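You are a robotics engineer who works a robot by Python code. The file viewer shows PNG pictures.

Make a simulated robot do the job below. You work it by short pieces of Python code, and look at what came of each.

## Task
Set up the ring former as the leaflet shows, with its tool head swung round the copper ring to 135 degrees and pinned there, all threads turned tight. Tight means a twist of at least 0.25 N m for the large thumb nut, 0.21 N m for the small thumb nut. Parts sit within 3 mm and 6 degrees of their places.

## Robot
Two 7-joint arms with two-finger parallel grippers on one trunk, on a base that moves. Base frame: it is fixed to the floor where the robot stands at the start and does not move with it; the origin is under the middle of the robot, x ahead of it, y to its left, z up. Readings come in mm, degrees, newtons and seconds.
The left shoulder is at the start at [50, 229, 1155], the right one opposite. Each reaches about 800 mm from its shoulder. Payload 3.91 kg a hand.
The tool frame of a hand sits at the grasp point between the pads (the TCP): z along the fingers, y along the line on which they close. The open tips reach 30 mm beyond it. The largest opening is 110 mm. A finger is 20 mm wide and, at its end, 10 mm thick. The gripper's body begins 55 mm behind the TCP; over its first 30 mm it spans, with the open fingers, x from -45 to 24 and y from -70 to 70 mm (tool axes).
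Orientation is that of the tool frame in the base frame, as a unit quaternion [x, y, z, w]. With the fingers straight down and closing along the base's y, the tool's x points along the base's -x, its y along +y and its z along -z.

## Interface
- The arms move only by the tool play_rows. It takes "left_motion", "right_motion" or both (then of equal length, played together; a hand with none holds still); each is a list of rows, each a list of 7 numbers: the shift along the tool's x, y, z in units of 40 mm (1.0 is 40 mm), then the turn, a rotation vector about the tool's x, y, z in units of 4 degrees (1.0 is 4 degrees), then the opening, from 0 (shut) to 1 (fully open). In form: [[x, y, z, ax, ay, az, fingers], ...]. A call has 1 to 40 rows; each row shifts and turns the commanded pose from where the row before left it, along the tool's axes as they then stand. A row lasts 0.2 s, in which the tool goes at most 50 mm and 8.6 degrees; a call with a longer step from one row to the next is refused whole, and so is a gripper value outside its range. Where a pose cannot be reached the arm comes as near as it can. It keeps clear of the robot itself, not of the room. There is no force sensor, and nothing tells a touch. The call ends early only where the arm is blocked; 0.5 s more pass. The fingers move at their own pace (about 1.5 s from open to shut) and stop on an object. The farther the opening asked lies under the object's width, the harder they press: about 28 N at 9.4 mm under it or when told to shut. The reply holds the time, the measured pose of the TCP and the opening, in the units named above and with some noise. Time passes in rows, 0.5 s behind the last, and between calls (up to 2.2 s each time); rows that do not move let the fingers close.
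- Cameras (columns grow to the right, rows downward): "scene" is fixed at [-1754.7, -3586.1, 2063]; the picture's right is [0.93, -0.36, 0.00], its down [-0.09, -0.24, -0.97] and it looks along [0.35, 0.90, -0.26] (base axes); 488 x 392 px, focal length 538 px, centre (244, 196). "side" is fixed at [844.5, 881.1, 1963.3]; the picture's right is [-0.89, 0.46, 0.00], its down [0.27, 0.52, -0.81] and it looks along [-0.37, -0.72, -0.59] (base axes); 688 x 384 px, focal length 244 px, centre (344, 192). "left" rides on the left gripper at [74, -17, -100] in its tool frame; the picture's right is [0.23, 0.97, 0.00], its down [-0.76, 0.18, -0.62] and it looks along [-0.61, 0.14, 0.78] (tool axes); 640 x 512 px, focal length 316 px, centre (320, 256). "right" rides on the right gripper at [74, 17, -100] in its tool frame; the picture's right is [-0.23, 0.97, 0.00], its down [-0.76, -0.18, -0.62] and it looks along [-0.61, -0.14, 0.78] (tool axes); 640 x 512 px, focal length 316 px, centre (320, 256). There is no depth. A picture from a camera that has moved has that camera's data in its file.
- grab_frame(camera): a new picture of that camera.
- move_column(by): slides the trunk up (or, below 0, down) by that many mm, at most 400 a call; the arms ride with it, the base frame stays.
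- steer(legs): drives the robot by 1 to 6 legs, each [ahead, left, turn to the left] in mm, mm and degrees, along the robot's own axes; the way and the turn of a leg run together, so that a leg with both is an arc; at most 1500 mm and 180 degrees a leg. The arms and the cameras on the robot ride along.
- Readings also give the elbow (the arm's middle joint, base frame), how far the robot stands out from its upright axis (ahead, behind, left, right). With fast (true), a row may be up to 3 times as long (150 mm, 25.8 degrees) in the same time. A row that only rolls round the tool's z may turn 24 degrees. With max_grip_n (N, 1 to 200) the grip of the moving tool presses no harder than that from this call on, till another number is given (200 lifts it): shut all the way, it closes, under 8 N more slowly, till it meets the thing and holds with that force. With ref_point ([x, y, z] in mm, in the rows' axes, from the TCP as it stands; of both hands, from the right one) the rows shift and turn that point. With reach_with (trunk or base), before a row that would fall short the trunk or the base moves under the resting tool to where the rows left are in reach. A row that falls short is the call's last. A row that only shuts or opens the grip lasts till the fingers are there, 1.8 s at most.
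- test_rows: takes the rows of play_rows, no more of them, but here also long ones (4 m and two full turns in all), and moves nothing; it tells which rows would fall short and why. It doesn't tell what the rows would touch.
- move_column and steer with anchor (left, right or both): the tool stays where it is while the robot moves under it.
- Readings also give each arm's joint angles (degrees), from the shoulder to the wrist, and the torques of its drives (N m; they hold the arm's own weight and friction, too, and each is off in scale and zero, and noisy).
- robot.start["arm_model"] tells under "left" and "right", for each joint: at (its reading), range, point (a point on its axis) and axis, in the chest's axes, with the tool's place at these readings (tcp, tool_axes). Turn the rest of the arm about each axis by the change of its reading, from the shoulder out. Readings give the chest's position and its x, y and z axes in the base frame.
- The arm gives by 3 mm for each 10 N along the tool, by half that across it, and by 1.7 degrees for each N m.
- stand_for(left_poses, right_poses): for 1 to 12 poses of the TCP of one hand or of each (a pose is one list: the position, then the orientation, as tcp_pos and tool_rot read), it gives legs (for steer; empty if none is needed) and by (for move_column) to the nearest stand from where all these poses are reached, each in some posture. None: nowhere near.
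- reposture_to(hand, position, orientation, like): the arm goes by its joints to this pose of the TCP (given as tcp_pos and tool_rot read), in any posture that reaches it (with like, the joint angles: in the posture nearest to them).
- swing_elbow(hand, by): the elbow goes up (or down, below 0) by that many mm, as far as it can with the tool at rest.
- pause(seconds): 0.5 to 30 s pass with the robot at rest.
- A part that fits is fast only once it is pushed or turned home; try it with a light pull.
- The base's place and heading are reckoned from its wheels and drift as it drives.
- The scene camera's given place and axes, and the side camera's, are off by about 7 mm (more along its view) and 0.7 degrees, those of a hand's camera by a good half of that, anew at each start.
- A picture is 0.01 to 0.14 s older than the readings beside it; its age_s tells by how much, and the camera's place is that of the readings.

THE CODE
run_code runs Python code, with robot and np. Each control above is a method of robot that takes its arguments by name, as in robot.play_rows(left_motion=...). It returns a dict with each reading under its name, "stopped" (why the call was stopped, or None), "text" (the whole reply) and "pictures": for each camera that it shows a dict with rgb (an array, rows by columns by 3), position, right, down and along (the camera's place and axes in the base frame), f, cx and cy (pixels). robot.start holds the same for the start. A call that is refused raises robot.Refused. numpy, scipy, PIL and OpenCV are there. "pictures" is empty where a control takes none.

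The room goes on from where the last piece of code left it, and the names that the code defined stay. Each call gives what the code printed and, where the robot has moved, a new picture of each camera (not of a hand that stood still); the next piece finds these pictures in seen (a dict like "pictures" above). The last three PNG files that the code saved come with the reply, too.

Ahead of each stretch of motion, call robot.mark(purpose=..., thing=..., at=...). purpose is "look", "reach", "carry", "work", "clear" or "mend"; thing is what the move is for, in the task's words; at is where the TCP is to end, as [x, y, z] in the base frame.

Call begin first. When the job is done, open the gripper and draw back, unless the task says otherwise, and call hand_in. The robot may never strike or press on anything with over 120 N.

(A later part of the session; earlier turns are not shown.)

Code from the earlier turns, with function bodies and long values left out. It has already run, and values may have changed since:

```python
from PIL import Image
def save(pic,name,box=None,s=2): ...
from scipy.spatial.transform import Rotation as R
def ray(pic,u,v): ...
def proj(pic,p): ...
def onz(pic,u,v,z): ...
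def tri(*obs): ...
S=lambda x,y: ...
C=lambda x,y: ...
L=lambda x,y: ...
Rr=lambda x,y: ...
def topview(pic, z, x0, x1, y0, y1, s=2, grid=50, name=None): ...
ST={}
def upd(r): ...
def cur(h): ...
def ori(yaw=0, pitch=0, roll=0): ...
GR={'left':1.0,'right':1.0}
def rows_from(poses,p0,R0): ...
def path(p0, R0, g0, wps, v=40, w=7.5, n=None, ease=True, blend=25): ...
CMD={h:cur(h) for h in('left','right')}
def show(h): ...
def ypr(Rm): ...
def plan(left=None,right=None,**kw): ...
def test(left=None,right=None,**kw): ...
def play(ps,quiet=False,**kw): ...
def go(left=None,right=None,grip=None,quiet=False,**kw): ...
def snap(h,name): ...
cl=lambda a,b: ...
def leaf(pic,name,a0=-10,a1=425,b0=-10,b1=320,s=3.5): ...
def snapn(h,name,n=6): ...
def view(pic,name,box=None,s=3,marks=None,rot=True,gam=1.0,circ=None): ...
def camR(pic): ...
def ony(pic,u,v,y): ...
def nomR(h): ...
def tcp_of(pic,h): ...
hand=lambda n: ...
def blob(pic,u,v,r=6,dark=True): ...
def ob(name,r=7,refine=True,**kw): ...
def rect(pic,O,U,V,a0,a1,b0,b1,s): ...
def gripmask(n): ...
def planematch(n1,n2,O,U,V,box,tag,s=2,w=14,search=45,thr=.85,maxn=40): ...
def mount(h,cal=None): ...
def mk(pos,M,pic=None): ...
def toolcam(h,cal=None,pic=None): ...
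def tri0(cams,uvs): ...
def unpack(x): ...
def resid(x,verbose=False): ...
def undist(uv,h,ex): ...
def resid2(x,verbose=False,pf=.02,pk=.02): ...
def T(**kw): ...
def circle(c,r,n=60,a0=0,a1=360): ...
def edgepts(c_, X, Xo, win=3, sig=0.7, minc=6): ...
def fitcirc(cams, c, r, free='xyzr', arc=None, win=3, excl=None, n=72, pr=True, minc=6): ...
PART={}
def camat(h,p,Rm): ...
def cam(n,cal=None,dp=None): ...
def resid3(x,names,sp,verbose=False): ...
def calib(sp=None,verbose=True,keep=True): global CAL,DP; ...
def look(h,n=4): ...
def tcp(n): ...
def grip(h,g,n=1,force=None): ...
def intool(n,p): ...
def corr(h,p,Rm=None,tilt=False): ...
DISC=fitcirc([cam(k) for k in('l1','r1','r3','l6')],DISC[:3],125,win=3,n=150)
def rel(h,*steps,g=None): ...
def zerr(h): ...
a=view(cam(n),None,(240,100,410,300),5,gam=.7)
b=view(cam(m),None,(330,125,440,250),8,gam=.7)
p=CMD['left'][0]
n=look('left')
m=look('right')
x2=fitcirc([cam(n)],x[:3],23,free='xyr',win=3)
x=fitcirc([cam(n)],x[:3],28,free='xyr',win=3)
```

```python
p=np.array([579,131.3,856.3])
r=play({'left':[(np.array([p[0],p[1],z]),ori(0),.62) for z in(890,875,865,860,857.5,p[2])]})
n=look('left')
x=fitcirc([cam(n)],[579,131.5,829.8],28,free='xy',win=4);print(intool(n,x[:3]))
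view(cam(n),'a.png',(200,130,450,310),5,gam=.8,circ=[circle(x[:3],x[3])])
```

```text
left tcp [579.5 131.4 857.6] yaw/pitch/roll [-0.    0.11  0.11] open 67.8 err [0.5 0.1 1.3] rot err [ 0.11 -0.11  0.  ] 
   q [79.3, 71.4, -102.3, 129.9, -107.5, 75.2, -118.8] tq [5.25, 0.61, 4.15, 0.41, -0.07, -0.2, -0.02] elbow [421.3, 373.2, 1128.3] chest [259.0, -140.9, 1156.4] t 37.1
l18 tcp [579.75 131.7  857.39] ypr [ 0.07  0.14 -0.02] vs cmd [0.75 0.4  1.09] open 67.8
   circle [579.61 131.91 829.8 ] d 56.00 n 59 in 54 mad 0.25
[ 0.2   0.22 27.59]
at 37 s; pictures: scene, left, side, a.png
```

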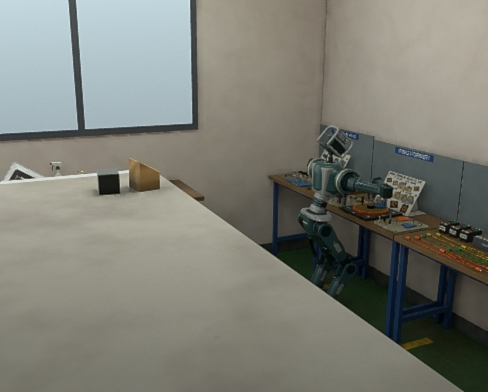

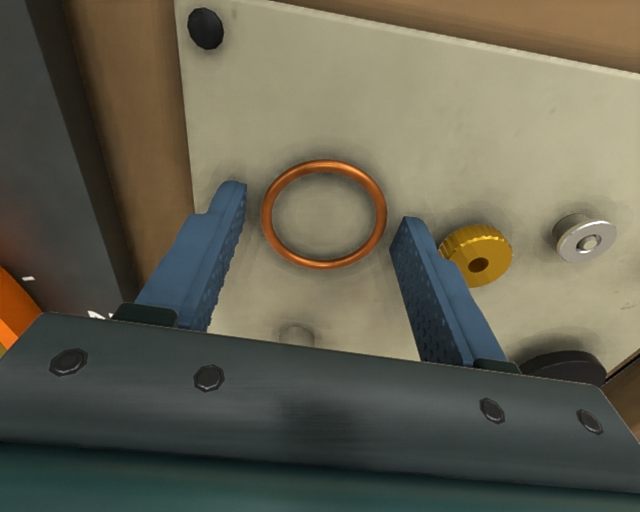

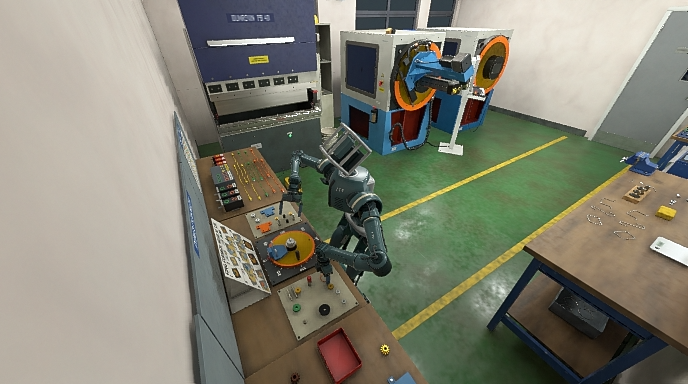

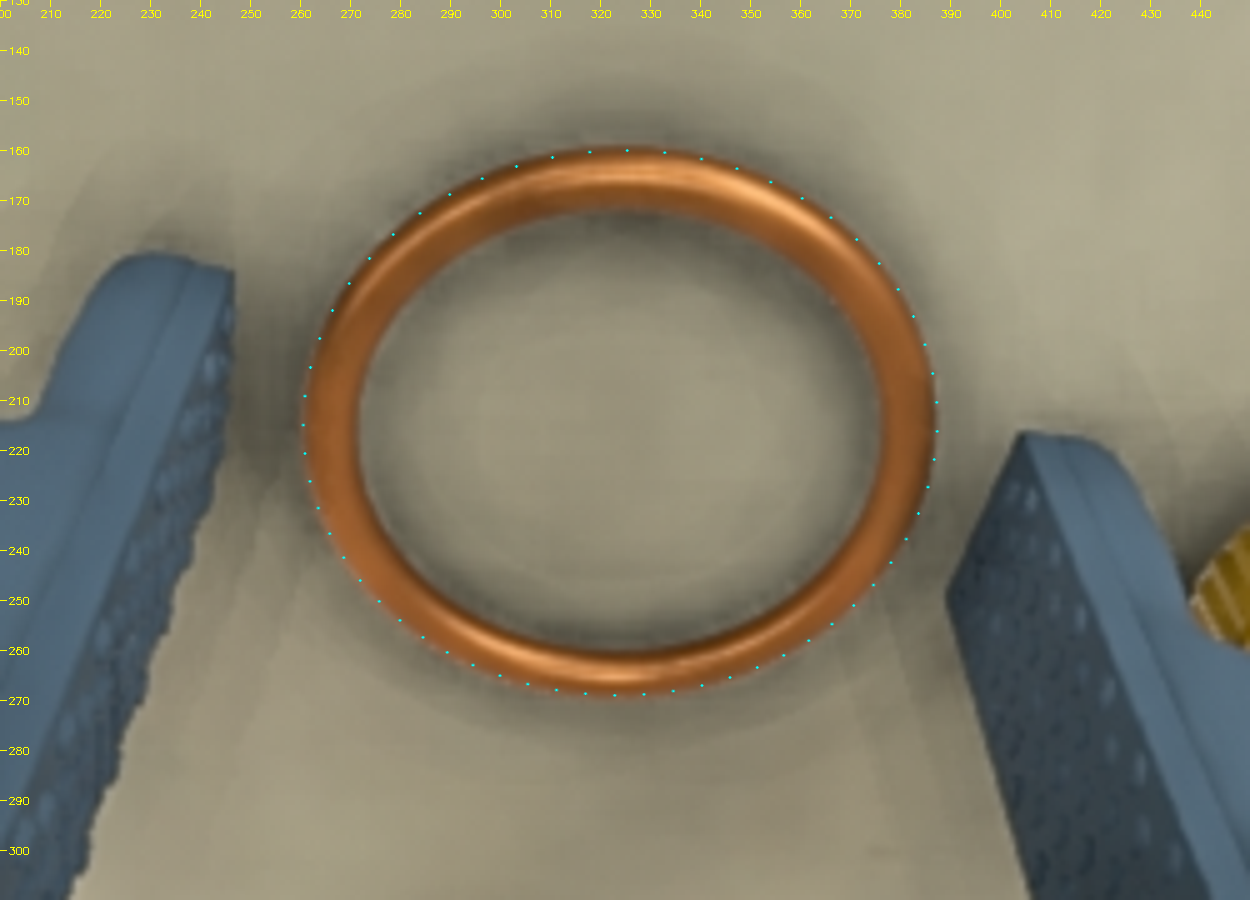

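```python
r=grip('left',0,force=15)
robot.mark(purpose="carry",thing="copper ring",at=[679.6,-130.3,925])
r=play({'left':rel('left',(0,0,5),(0,0,15),(0,0,20))})
n=look('left'); pt,Rt=tcp(n)
x=fitcirc([cam(n)],pt+Rt.apply([0,0,27.6]),28,free='xyz',win=4,arc=[(0,55),(180,55)]);print(intool(n,x[:3]))
view(cam(n),'a.png',(200,130,450,310),5,gam=.8,circ=[circle(x[:3],x[3])])
```

```text
left tcp [579.8 131.1 857.6] yaw/pitch/roll [ 0.   -0.    0.11] open 54.8 err [ 0.8 -0.2  1.3] rot err [0.11 0.   0.  ] 
   q [79.3, 71.3, -102.3, 129.8, -107.4, 75.3, -118.9] tq [5.64, 1.37, 4.04, 0.84, -0.07, -0.21, 0.11] elbow [425.3, 374.3, 1131.2] chest [259.1, -140.9, 1156.3] t 38.5
left tcp [579.1 130.8 896.8] yaw/pitch/roll [ 0.   -0.    0.11] open 54.8 err [ 0.1 -0.5  0.5] rot err [0.11 0.   0.  ] 
   q [83.3, 73.3, -98.4, 132.5, -101.6, 80.5, -119.6] tq [7.92, 0.19, 5.78, 0.14, 0.18, 0.22, -0.03] elbow [414.3, 376.2, 1144.0] chest [259.4, -140.8, 1156.3] t 39.5
l19 tcp [579.36 131.06 896.62] ypr [ 0.02 -0.02 -0.04] vs cmd [ 0.36 -0.24  0.32] open 54.8
   circle [578.41 131.04 869.75] d 56.00 n 44 in 44 mad 0.16
[ 0.94  0.   26.88]
at 40 s; pictures: scene, left, side, a.png
```

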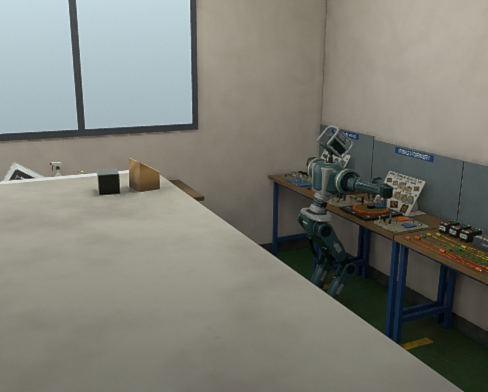

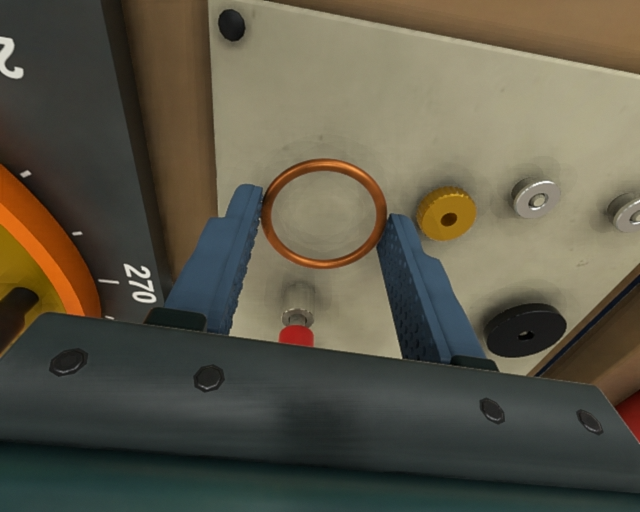

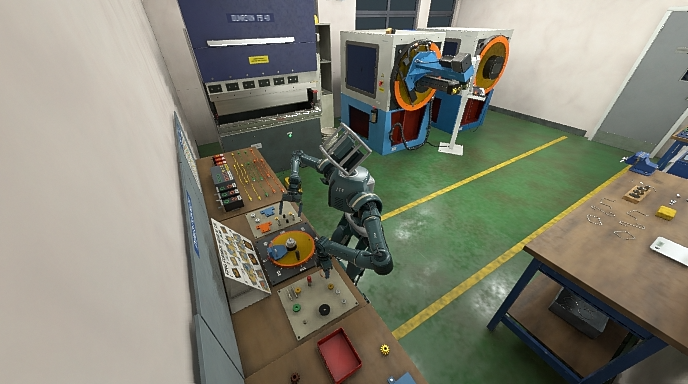

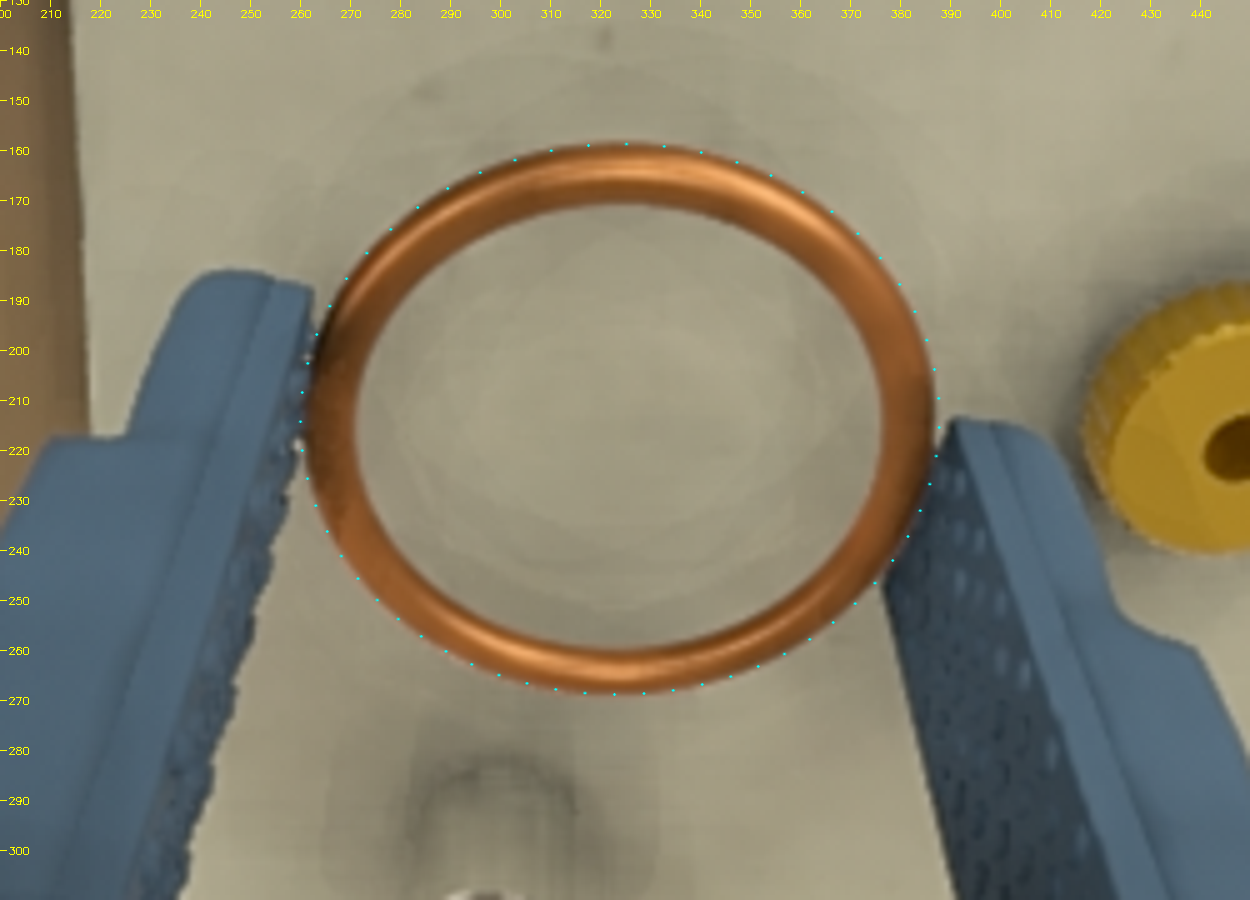

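```python
p=CMD['left'][0]
r=go(left=[([588,105,965],ori(-4)),([640,-30,985],ori(-14)),([678,-120,980],ori(-20)),([679.9,-130.3,972],ori(-20)),([679.9,-130.3,950],ori(-20))])
n=look('left');m=look('right');pt,Rt=tcp(n)
x=fitcirc([cam(n)],pt+Rt.apply([.5,0,27.5]),28,free='xy',win=4,arc=[(0,55),(180,55)]);print(intool(n,x[:3]))
y=fitcirc([cam(n)],[679.6,-130.3,911.8],20,free='xy',win=3,arc=(0,90))
d=fitcirc([cam(n)],DISC[:3],DISC[3],free='xyz',n=150)
a=view(cam(n),None,(240,100,410,300),5,gam=.7,circ=[circle(x[:3],28),circle(y[:3],20)]);b=view(cam(m),None,(330,125,440,250),8,gam=.7,circ=[circle(x[:3],28)]);Image.fromarray(np.hstack([a,b])).save('a.png')
```

```text
left tcp [ 679.7 -130.7  950.4] yaw/pitch/roll [-20.04   0.15  -0.21] open 54.8 err [-0.2 -0.4  0.4] rot err [-0.25 -0.07 -0.04] 
   q [89.2, 17.9, -92.4, 98.4, -91.1, 87.2, -119.6] tq [13.56, 0.36, 6.81, -0.13, 0.06, 0.05, 0.1] elbow [610.5, 161.0, 1153.8] chest [259.3, -142.7, 1159.0] t 41.9
l20 tcp [ 679.73 -130.17  950.1 ] ypr [-20.01   0.16  -0.2 ] vs cmd [-0.17  0.13  0.1 ] open 54.8
r11 tcp [ 620.76 -286.86  995.5 ] ypr [51.71 39.95  0.07] vs cmd [0.76 1.14 0.5 ] open 110.3
   circle [ 679.74 -130.72  922.6 ] d 56.00 n 33 in 28 mad 0.17
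[-0.13 -0.42 27.5 ]
   circle [ 679.71 -130.26  911.8 ] d 40.00 n 32 in 24 mad 0.27
   circle [ 679.78 -130.58  858.13] d 249.60 n 66 in 56 mad 0.19
at 42 s; pictures: scene, left, side, a.png
```

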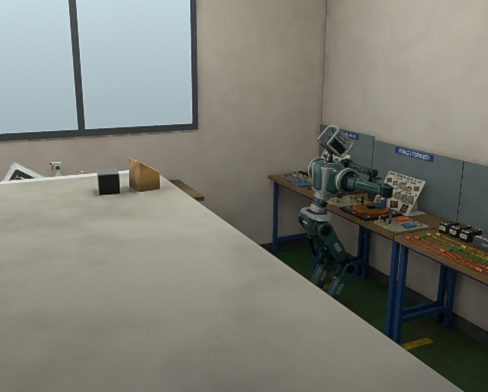

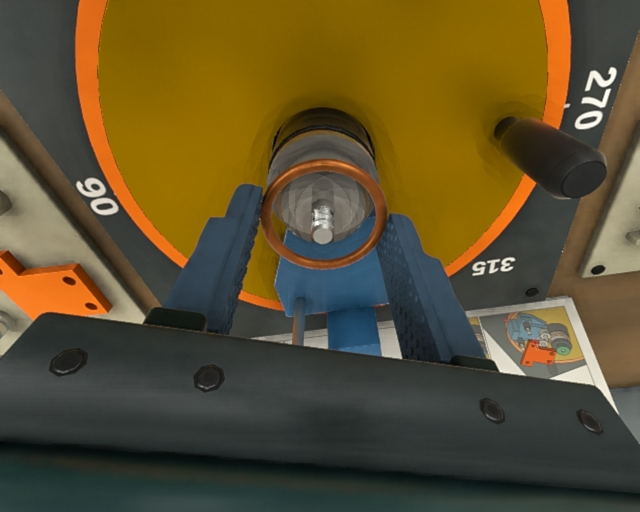

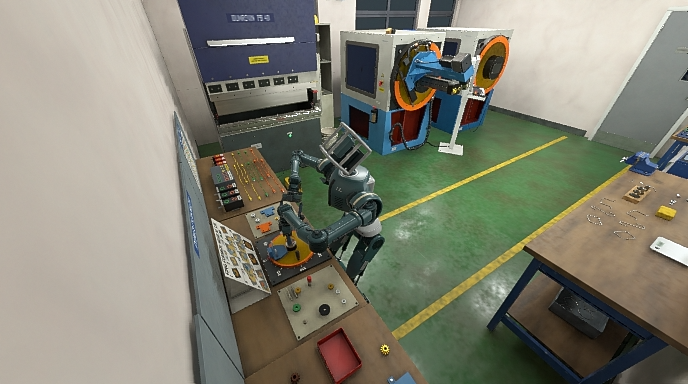

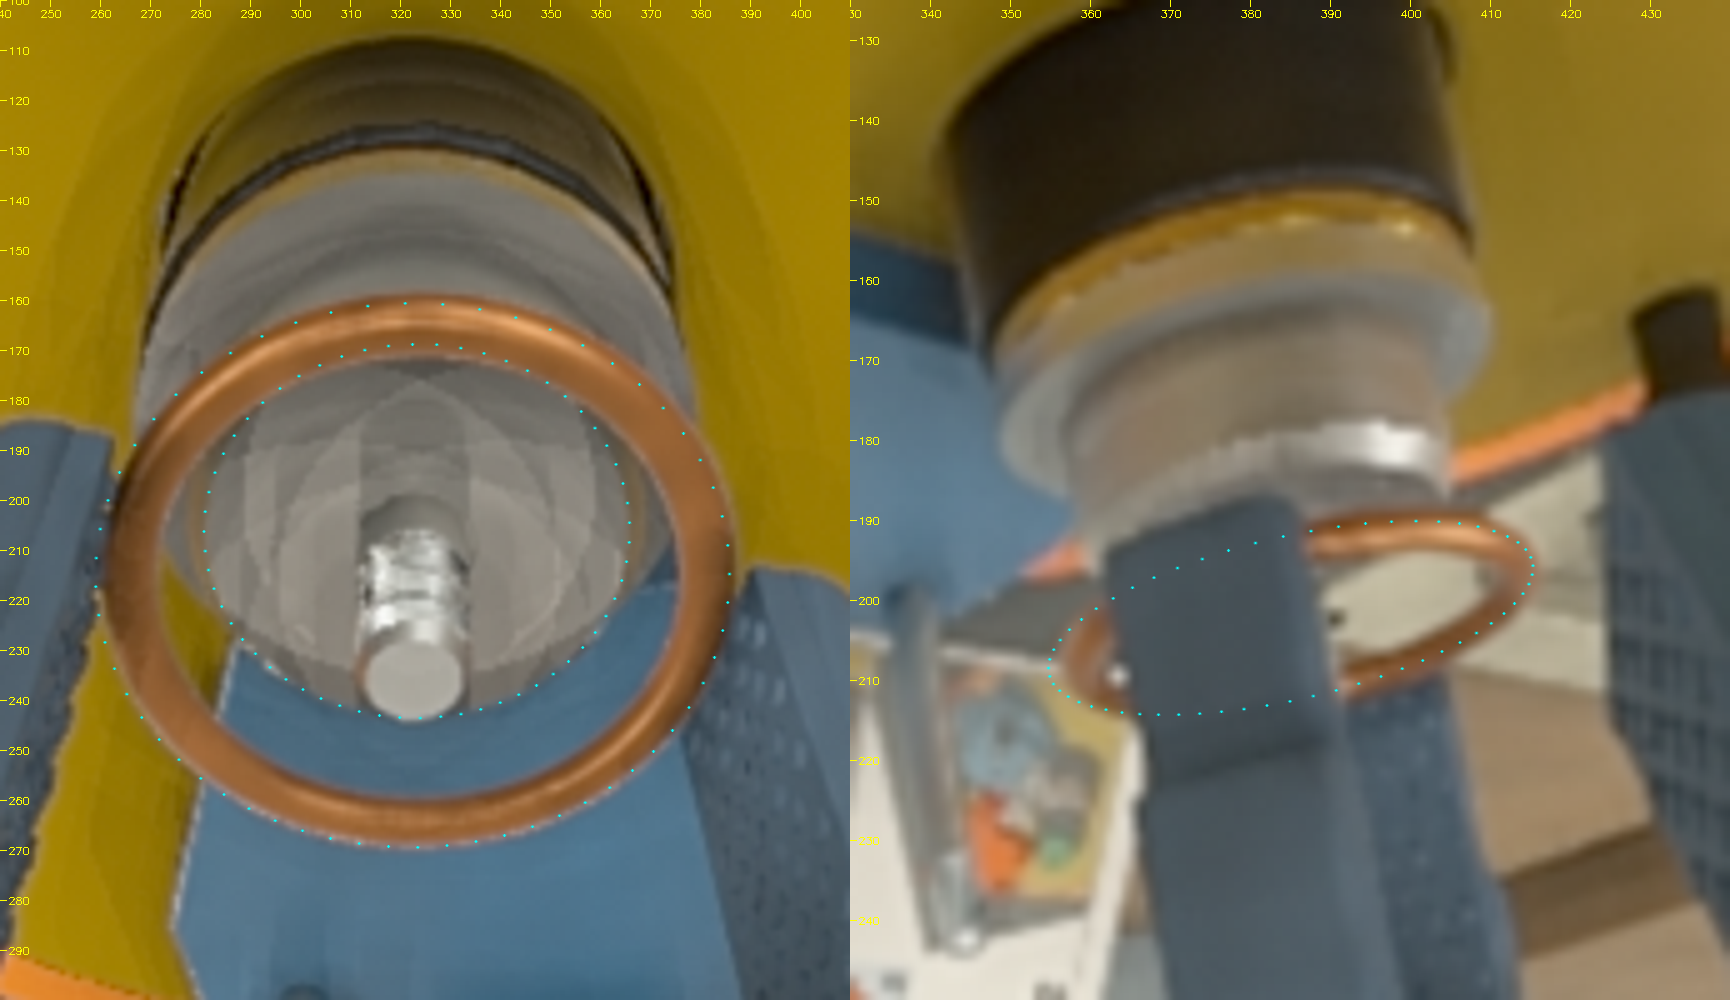

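```python
r=play({'left':rel('left',(.4,-.3,-5),(0,0,-4),(0,0,-4),(0,0,-5),(0,0,-5),(0,0,-3.5))})
n=look('left');m=look('right');pt,Rt=tcp(n)
a=view(cam(n),None,(240,100,410,300),5,gam=.7);b=view(cam(m),None,(330,125,440,250),8,gam=.7);Image.fromarray(np.hstack([a,b])).save('a.png')
```

```text
left tcp [ 680.9 -129.7  923.5] yaw/pitch/roll [-20.04   0.15  -0.21] open 54.8 err [0.6 0.9 0. ] rot err [-0.25 -0.07 -0.04] 
   q [86.8, 17.6, -94.3, 97.5, -93.7, 84.9, -119.9] tq [13.54, -0.42, 6.79, -0.14, 0.02, 0.06, 0.01] elbow [611.0, 160.5, 1143.6] chest [259.3, -142.8, 1158.9] t 43.4
l21 tcp [ 680.82 -130.04  923.2 ] ypr [-19.98   0.1   -0.29] vs cmd [ 0.52  0.56 -0.3 ] open 54.8
r12 tcp [ 620.77 -287.01  995.4 ] ypr [51.69 39.95  0.08] vs cmd [0.77 0.99 0.4 ] open 110.3
at 43 s; pictures: scene, left, side, a.png
```

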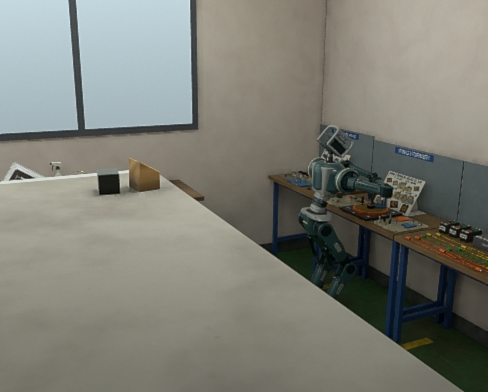

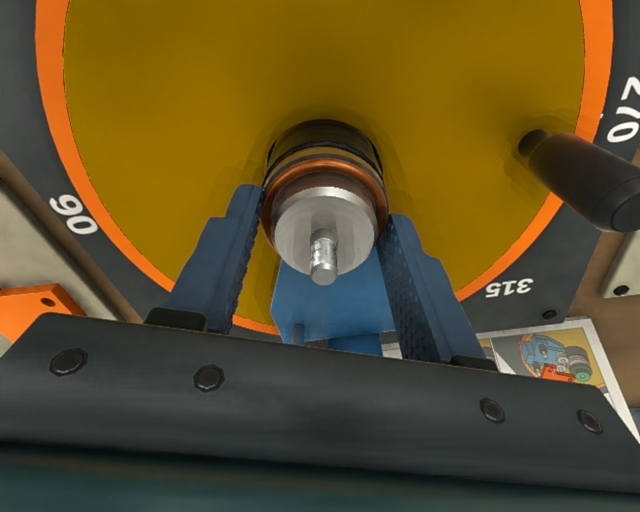

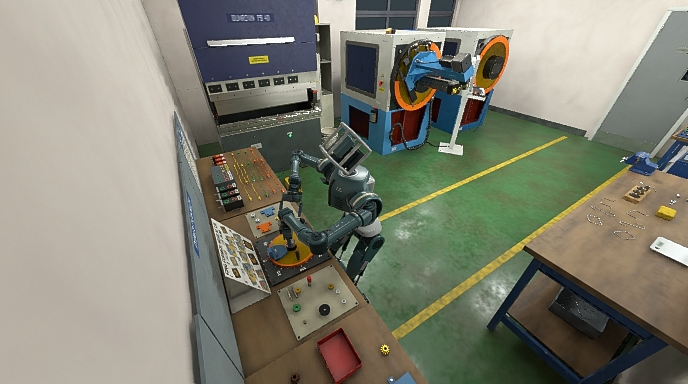

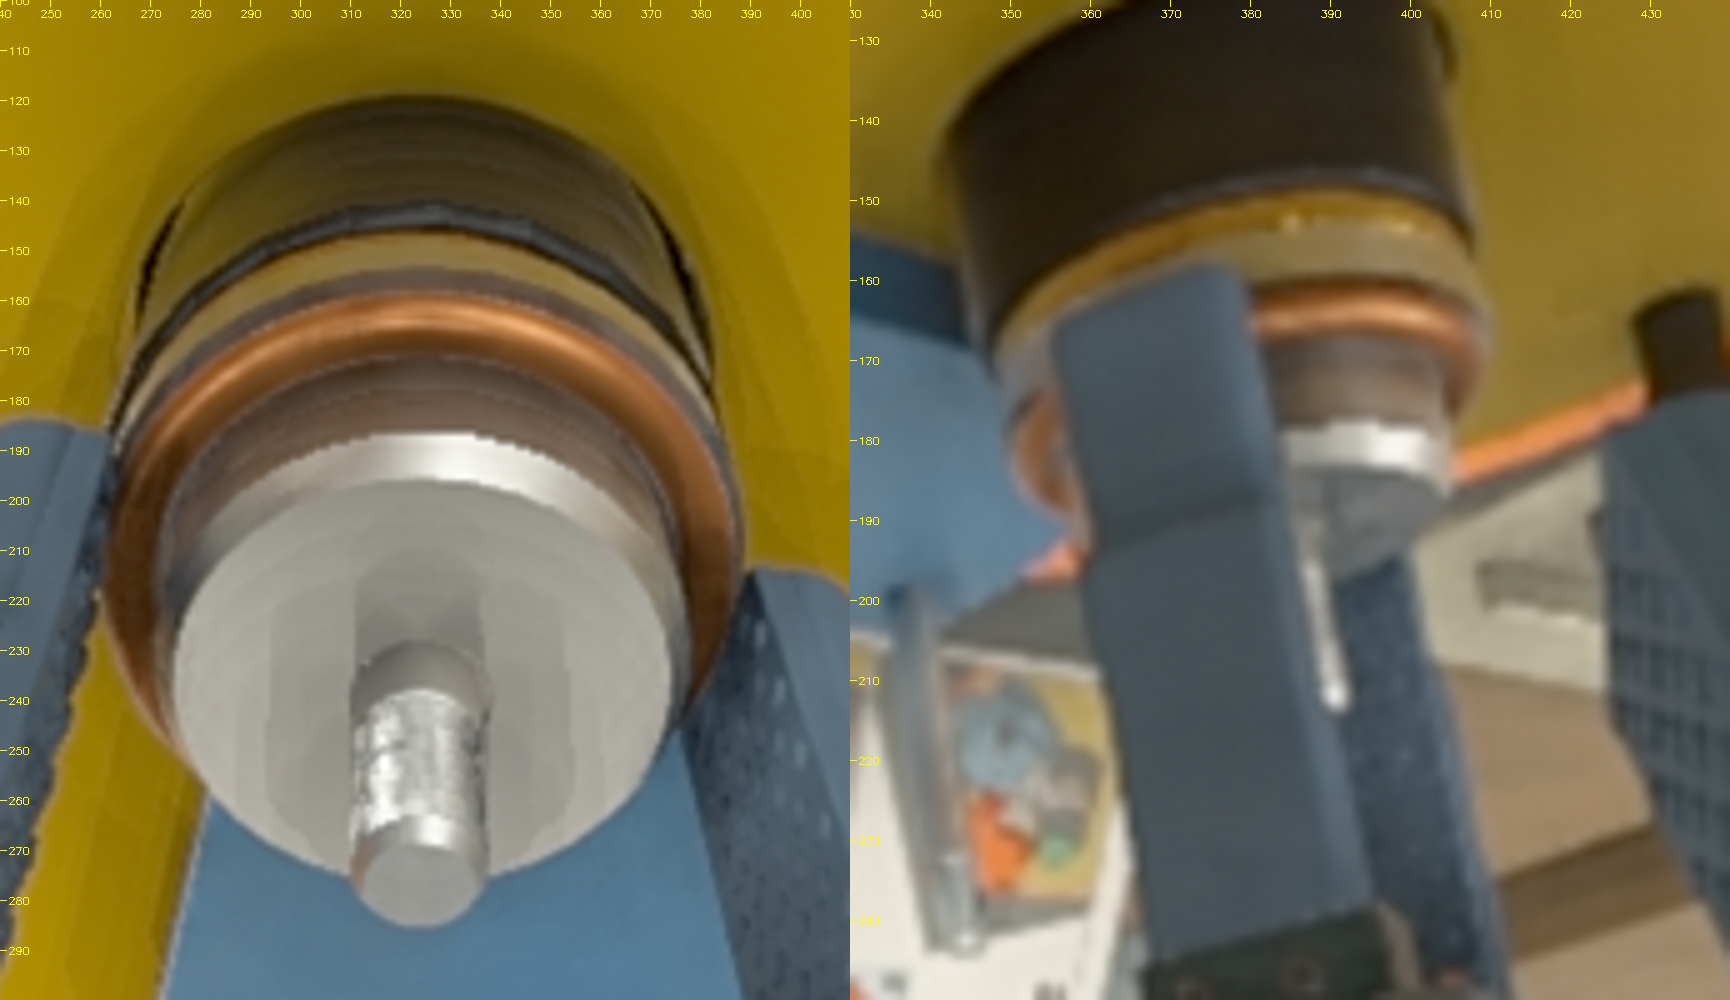

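```python
robot.mark(purpose="clear",thing="copper ring",at=[680,-130,975])
r=grip('left',.63,force=200)
robot.mark(purpose="reach",thing="black cap",at=[655.6,298.6,865])
p=CMD['left'][0]
r=go(left=[([p[0],p[1],975],None,.63),([675,-90,995],ori(-18),.63),([660,150,985],ori(0),.64),([656,285,935],ori(10),.64),([655.6,298.4,905],ori(10),.64)])
n=look('left');m=look('right')
x=fitcirc([cam(k) for k in(n,'l9','l13','l11')],PART['black'][:3],26.6,arc=(0,90),win=3);x=fitcirc([cam(n)],x[:3],x[3],free='xy',arc=(0,90));PART['black']=x
y=fitcirc([cam(n)],x[:3]-[0,0,7],27,free='z',arc=(180,60),win=3)
view(cam(n),'a.png',(200,90,450,270),5,gam=.6,circ=[circle(x[:3],x[3]),circle(y[:3],y[3],30,120,260)]);view(cam(m),'b.png',(330,125,440,225),9,gam=.7)
```

```text
left tcp [ 680.9 -129.7  923.5] yaw/pitch/roll [-20.04   0.15  -0.21] open 68.7 err [0.6 0.9 0. ] rot err [-0.25 -0.07 -0.04] 
   q [86.8, 17.6, -94.3, 97.5, -93.8, 84.9, -119.9] tq [13.35, -0.1, 6.48, -0.09, 0.08, 0.14, 0.05] elbow [611.0, 160.5, 1143.6] chest [259.2, -142.8, 1158.9] t 44.2
left tcp [655.5 299.2 905.5] yaw/pitch/roll [ 9.98 -0.    0.  ] open 70.0 err [-0.1  0.8  0.5] rot err [ 0.    0.   -0.02] 
   q [85.0, 81.6, -95.6, 103.1, -93.2, 79.9, -148.2] tq [7.36, 1.27, 6.54, -0.02, -0.01, 0.04, 0.07] elbow [373.6, 389.6, 1146.8] chest [259.2, -142.6, 1157.5] t 47.5
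l22 tcp [655.38 299.55 905.52] ypr [ 9.95  0.04 -0.04] vs cmd [-0.22  1.15  0.52] open 70.0
r13 tcp [ 621.44 -287.48  995.56] ypr [51.65 39.94  0.15] vs cmd [1.44 0.52 0.56] open 110.3
   circle [656.59 299.84 844.87] d 53.55 n 103 in 79 mad 0.19
   circle [655.71 299.41 844.87] d 53.55 n 36 in 35 mad 0.08
   circle [655.71 299.41 837.72] d 54.00 n 21 in 20 mad 0.06
at 47 s; pictures: scene, left, side, a.png, b.png
```

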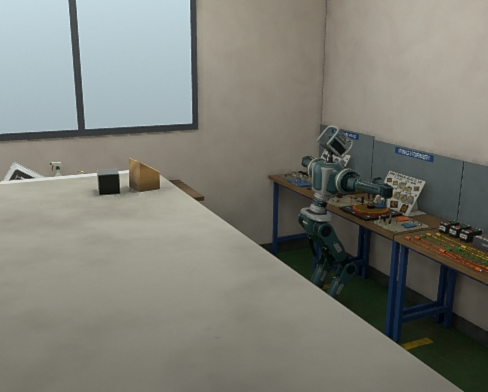

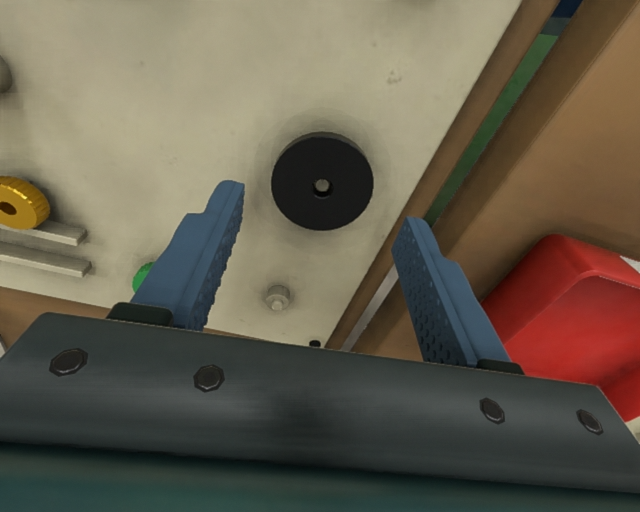

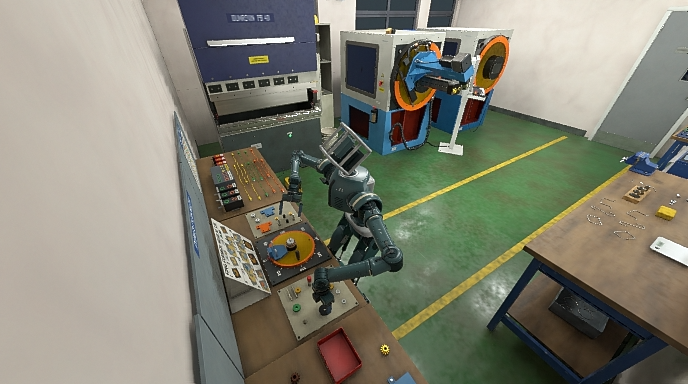

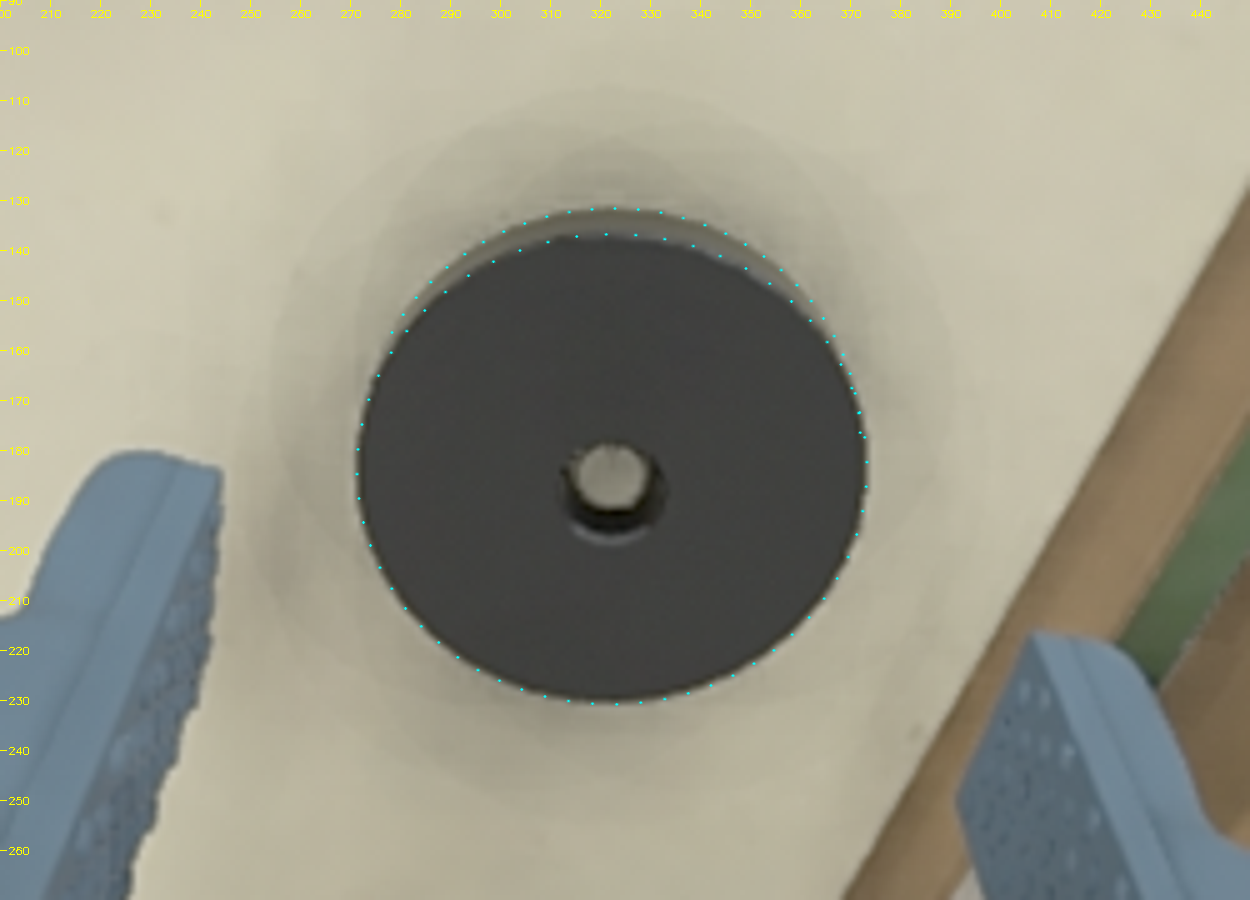

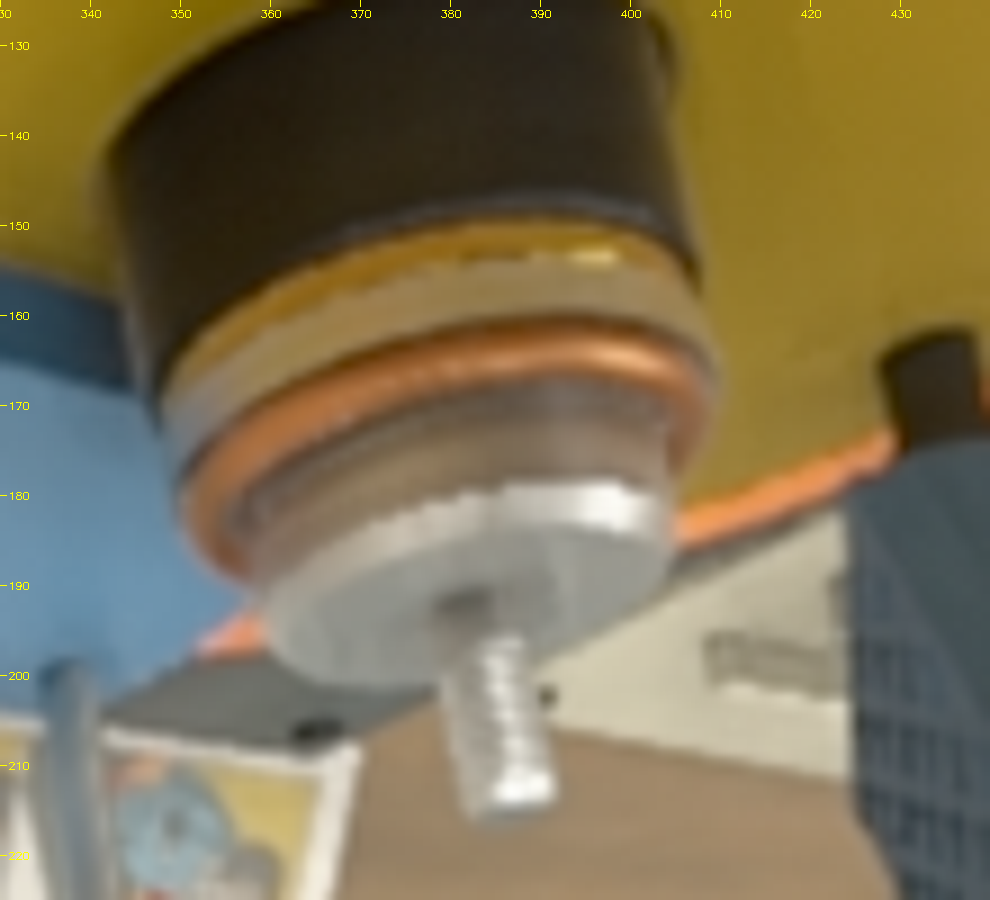

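```python
def descend(h,p,Rm,g=None,fr=(.2,.5,.75,.92,1)):
    p0=CMD[h][0]; R0=CMD[h][1]; p=np.array(p,float); ps=[]
    for f in fr:
        k=min(1,f*2.2); ps.append((np.r_[p0[:2]+(p[:2]-p0[:2])*k,p0[2]+(p[2]-p0[2])*f],R0*R.from_rotvec((R0.inv()*Rm).as_rotvec()*k),GR[h] if g is None else g))
    return play({h:ps})
r=descend('left',[655.9,298.7,864],ori(10))
n=look('left'); x=fitcirc([cam(n)],[655.7,299.4,845.2],26.7,free='xy',arc=(0,60),win=4); it=intool(n,x[:3]);print(it)
view(cam(n),'b.png',(200,130,450,310),4,gam=.6,circ=[circle(x[:3],x[3])])
if np.hypot(*it[:2])<2 and abs(zerr('left'))<2.5:
    r=grip('left',0)
    robot.mark(purpose="carry",thing="black cap",at=[679.6,-130.3,939])
    p=CMD['left'][0]
    r=go(left=[(p+[0,0,30],ori(10)),([658,265,955],ori(6)),([668,60,1000],ori(-10)),([679,-110,993],ori(-20)),([679.8,-130.3,972],ori(-20))])
    n=look('left');m=look('right')
    pt,Rt=tcp(n); x=fitcirc([cam(n)],pt+Rt.apply([it[0],0,it[2]]),26.7,free='xy',arc=(0,55),win=3); print(intool(n,x[:3]))
    d=fitcirc([cam(n)],DISC[:3],DISC[3],free='xyz',n=150)
    a=view(cam(n),None,(240,100,410,300),5,gam=.6,circ=[circle(x[:3],26.7),circle(x[:3],5.7,20)]);b=view(cam(m),None,(330,150,440,275),8,gam=.7,circ=[circle(x[:3]-[0,0,8],27),circle(x[:3],27)]);Image.fromarray(np.hstack([a,b])).save('a.png')
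```

```text
left tcp [656.6 298.5 864.5] yaw/pitch/roll [ 9.98 -0.    0.  ] open 70.0 err [ 0.7 -0.2  0.5] rot err [ 0.    0.   -0.02] 
   q [80.3, 79.6, -97.7, 100.9, -95.2, 73.5, -147.9] tq [7.69, 1.32, 6.24, -0.07, 0.02, 0.06, 0.03] elbow [382.2, 384.5, 1139.3] chest [259.1, -142.5, 1157.5] t 48.7
l23 tcp [656.7  299.18 864.37] ypr [9.97 0.05 0.08] vs cmd [0.8  0.48 0.37] open 70.0
   circle [656.36 299.66 845.2 ] d 53.40 n 24 in 24 mad 0.08
[ 0.27  0.5  19.18]
left tcp [656.6 298.5 864.5] yaw/pitch/roll [9.98 0.01 0.11] open 53.4 err [ 0.7 -0.2  0.5] rot err [ 0.11  0.01 -0.02] 
   q [80.3, 79.7, -97.6, 100.9, -95.2, 73.4, -147.9] tq [7.74, 1.76, 6.42, -0.11, 0.08, 0.11, 0.03] elbow [382.2, 384.5, 1139.3] chest [259.1, -142.6, 1157.5] t 49.8
left tcp [ 680.9 -130.4  971.9] yaw/pitch/roll [-19.92   0.19   0.27] open 53.4 err [ 1.1 -0.1 -0.1] rot err [ 0.19 -0.27  0.08] 
   q [93.3, 17.5, -92.1, 98.0, -87.2, 88.6, -119.4] tq [14.23, 0.47, 7.31, -0.63, 0.12, 0.11, 0.04] elbow [609.1, 161.2, 1167.5] chest [259.1, -142.2, 1151.9] t 53.2
l24 tcp [ 680.88 -130.87  972.19] ypr [-19.7    0.08   0.07] vs cmd [ 1.08 -0.57  0.19] open 53.4
r14 tcp [ 621.54 -287.44  995.95] ypr [51.7  39.96  0.08] vs cmd [1.54 0.56 0.95] open 110.3
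   circle [ 680.67 -130.74  953.02] d 53.40 n 21 in 21 mad 0.17
[ 0.27  0.03 19.18]
   circle [ 679.89 -130.29  858.6 ] d 249.60 n 67 in 62 mad 0.20
at 53 s; pictures: scene, left, side, b.png, a.png
```

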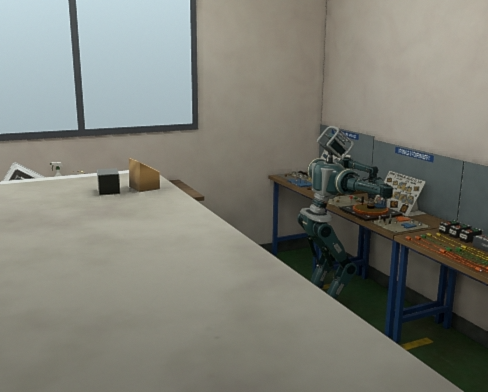

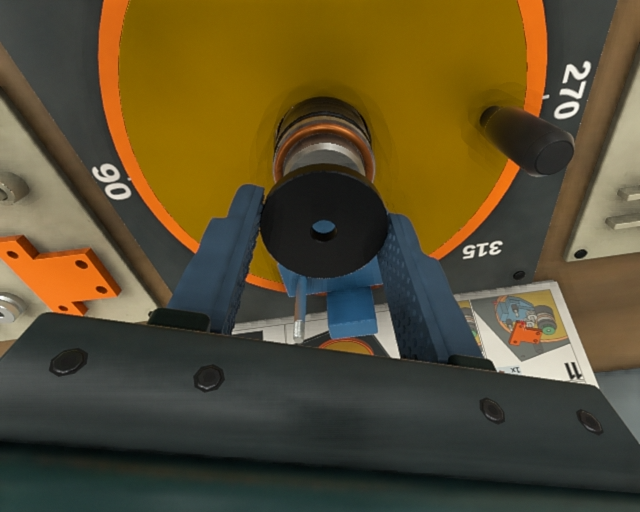

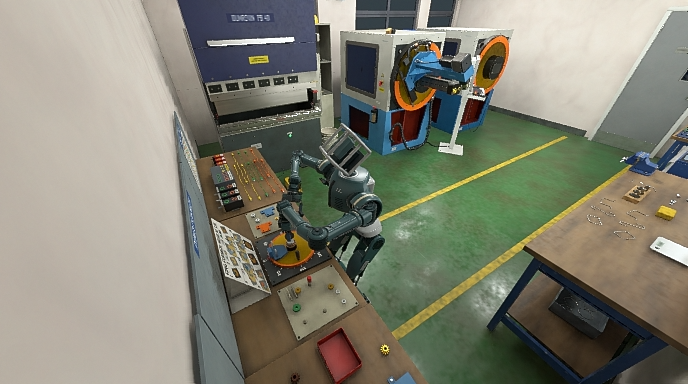

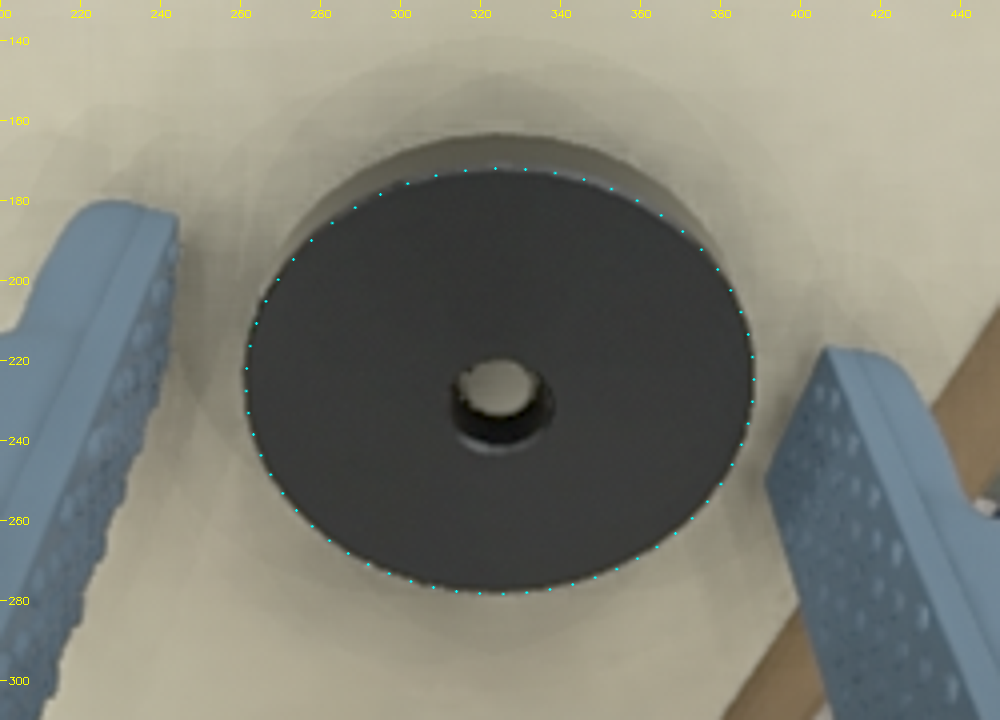

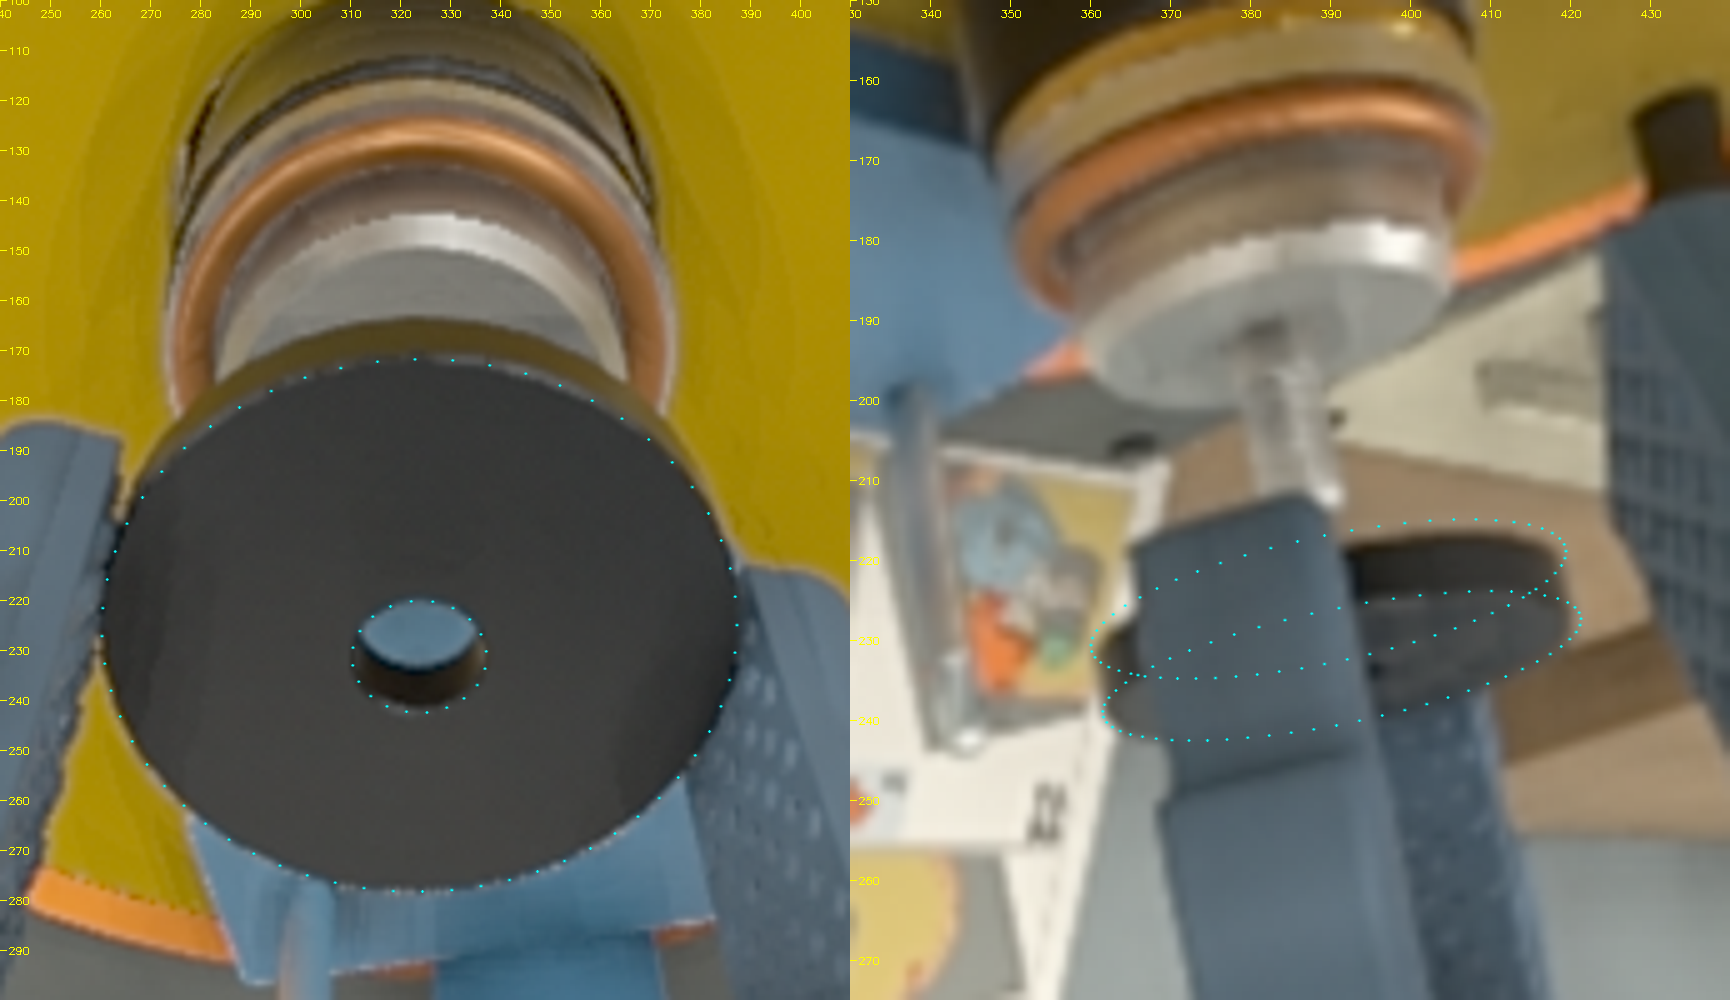

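```python
r=play({'left':rel('left',(-.8,.4,-6),(0,0,-4.5),(0,0,-2.5),(0,0,-2.5),(0,0,-3))})
n=look('left')
if tcp(n)[0][2]-CMD['left'][0][2]<1.8:
    r=play({'left':rel('left',(0,0,-5),(0,0,-6),(0,0,-3),(0,0,-1.5))})
    n=look('left')
m=look('right')
a=view(cam(n),None,(240,100,410,300),5,gam=.6);b=view(cam(m),None,(330,125,440,250),8,gam=.7);Image.fromarray(np.hstack([a,b])).save('a.png')
```

```text
left tcp [ 679.7 -129.7  952.6] yaw/pitch/roll [-19.92   0.32   0.17] open 53.4 err [ 0.7  0.2 -0.9] rot err [ 0.05 -0.36  0.08] 
   q [91.6, 17.7, -93.4, 98.5, -89.3, 86.9, -119.0] tq [13.01, -0.49, 6.31, -0.15, 0.53, 0.4, 0.01] elbow [612.3, 163.9, 1158.6] chest [259.3, -142.4, 1151.9] t 54.5
l25 tcp [ 679.73 -129.8   952.75] ypr [-19.84   0.31   0.23] vs cmd [ 0.73  0.1  -0.75] open 53.4
left tcp [ 680.9 -131.4  938.9] yaw/pitch/roll [-19.92   0.32   0.17] open 53.3 err [ 1.9 -1.5  0.9] rot err [ 0.05 -0.36  0.08] 
   q [90.2, 17.6, -94.4, 98.3, -90.7, 85.7, -119.1] tq [12.69, -0.42, 6.12, 0.15, 0.5, 0.41, 0.05] elbow [610.0, 162.9, 1151.9] chest [259.3, -142.4, 1151.9] t 55.6
l26 tcp [ 680.5  -130.83  938.59] ypr [-19.81   0.2    0.21] vs cmd [ 1.5  -0.93  0.59] open 53.3
r15 tcp [ 621.69 -287.58  995.78] ypr [51.68 39.95  0.1 ] vs cmd [1.69 0.42 0.78] open 110.3
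at 56 s; pictures: scene, left, side, a.png
```

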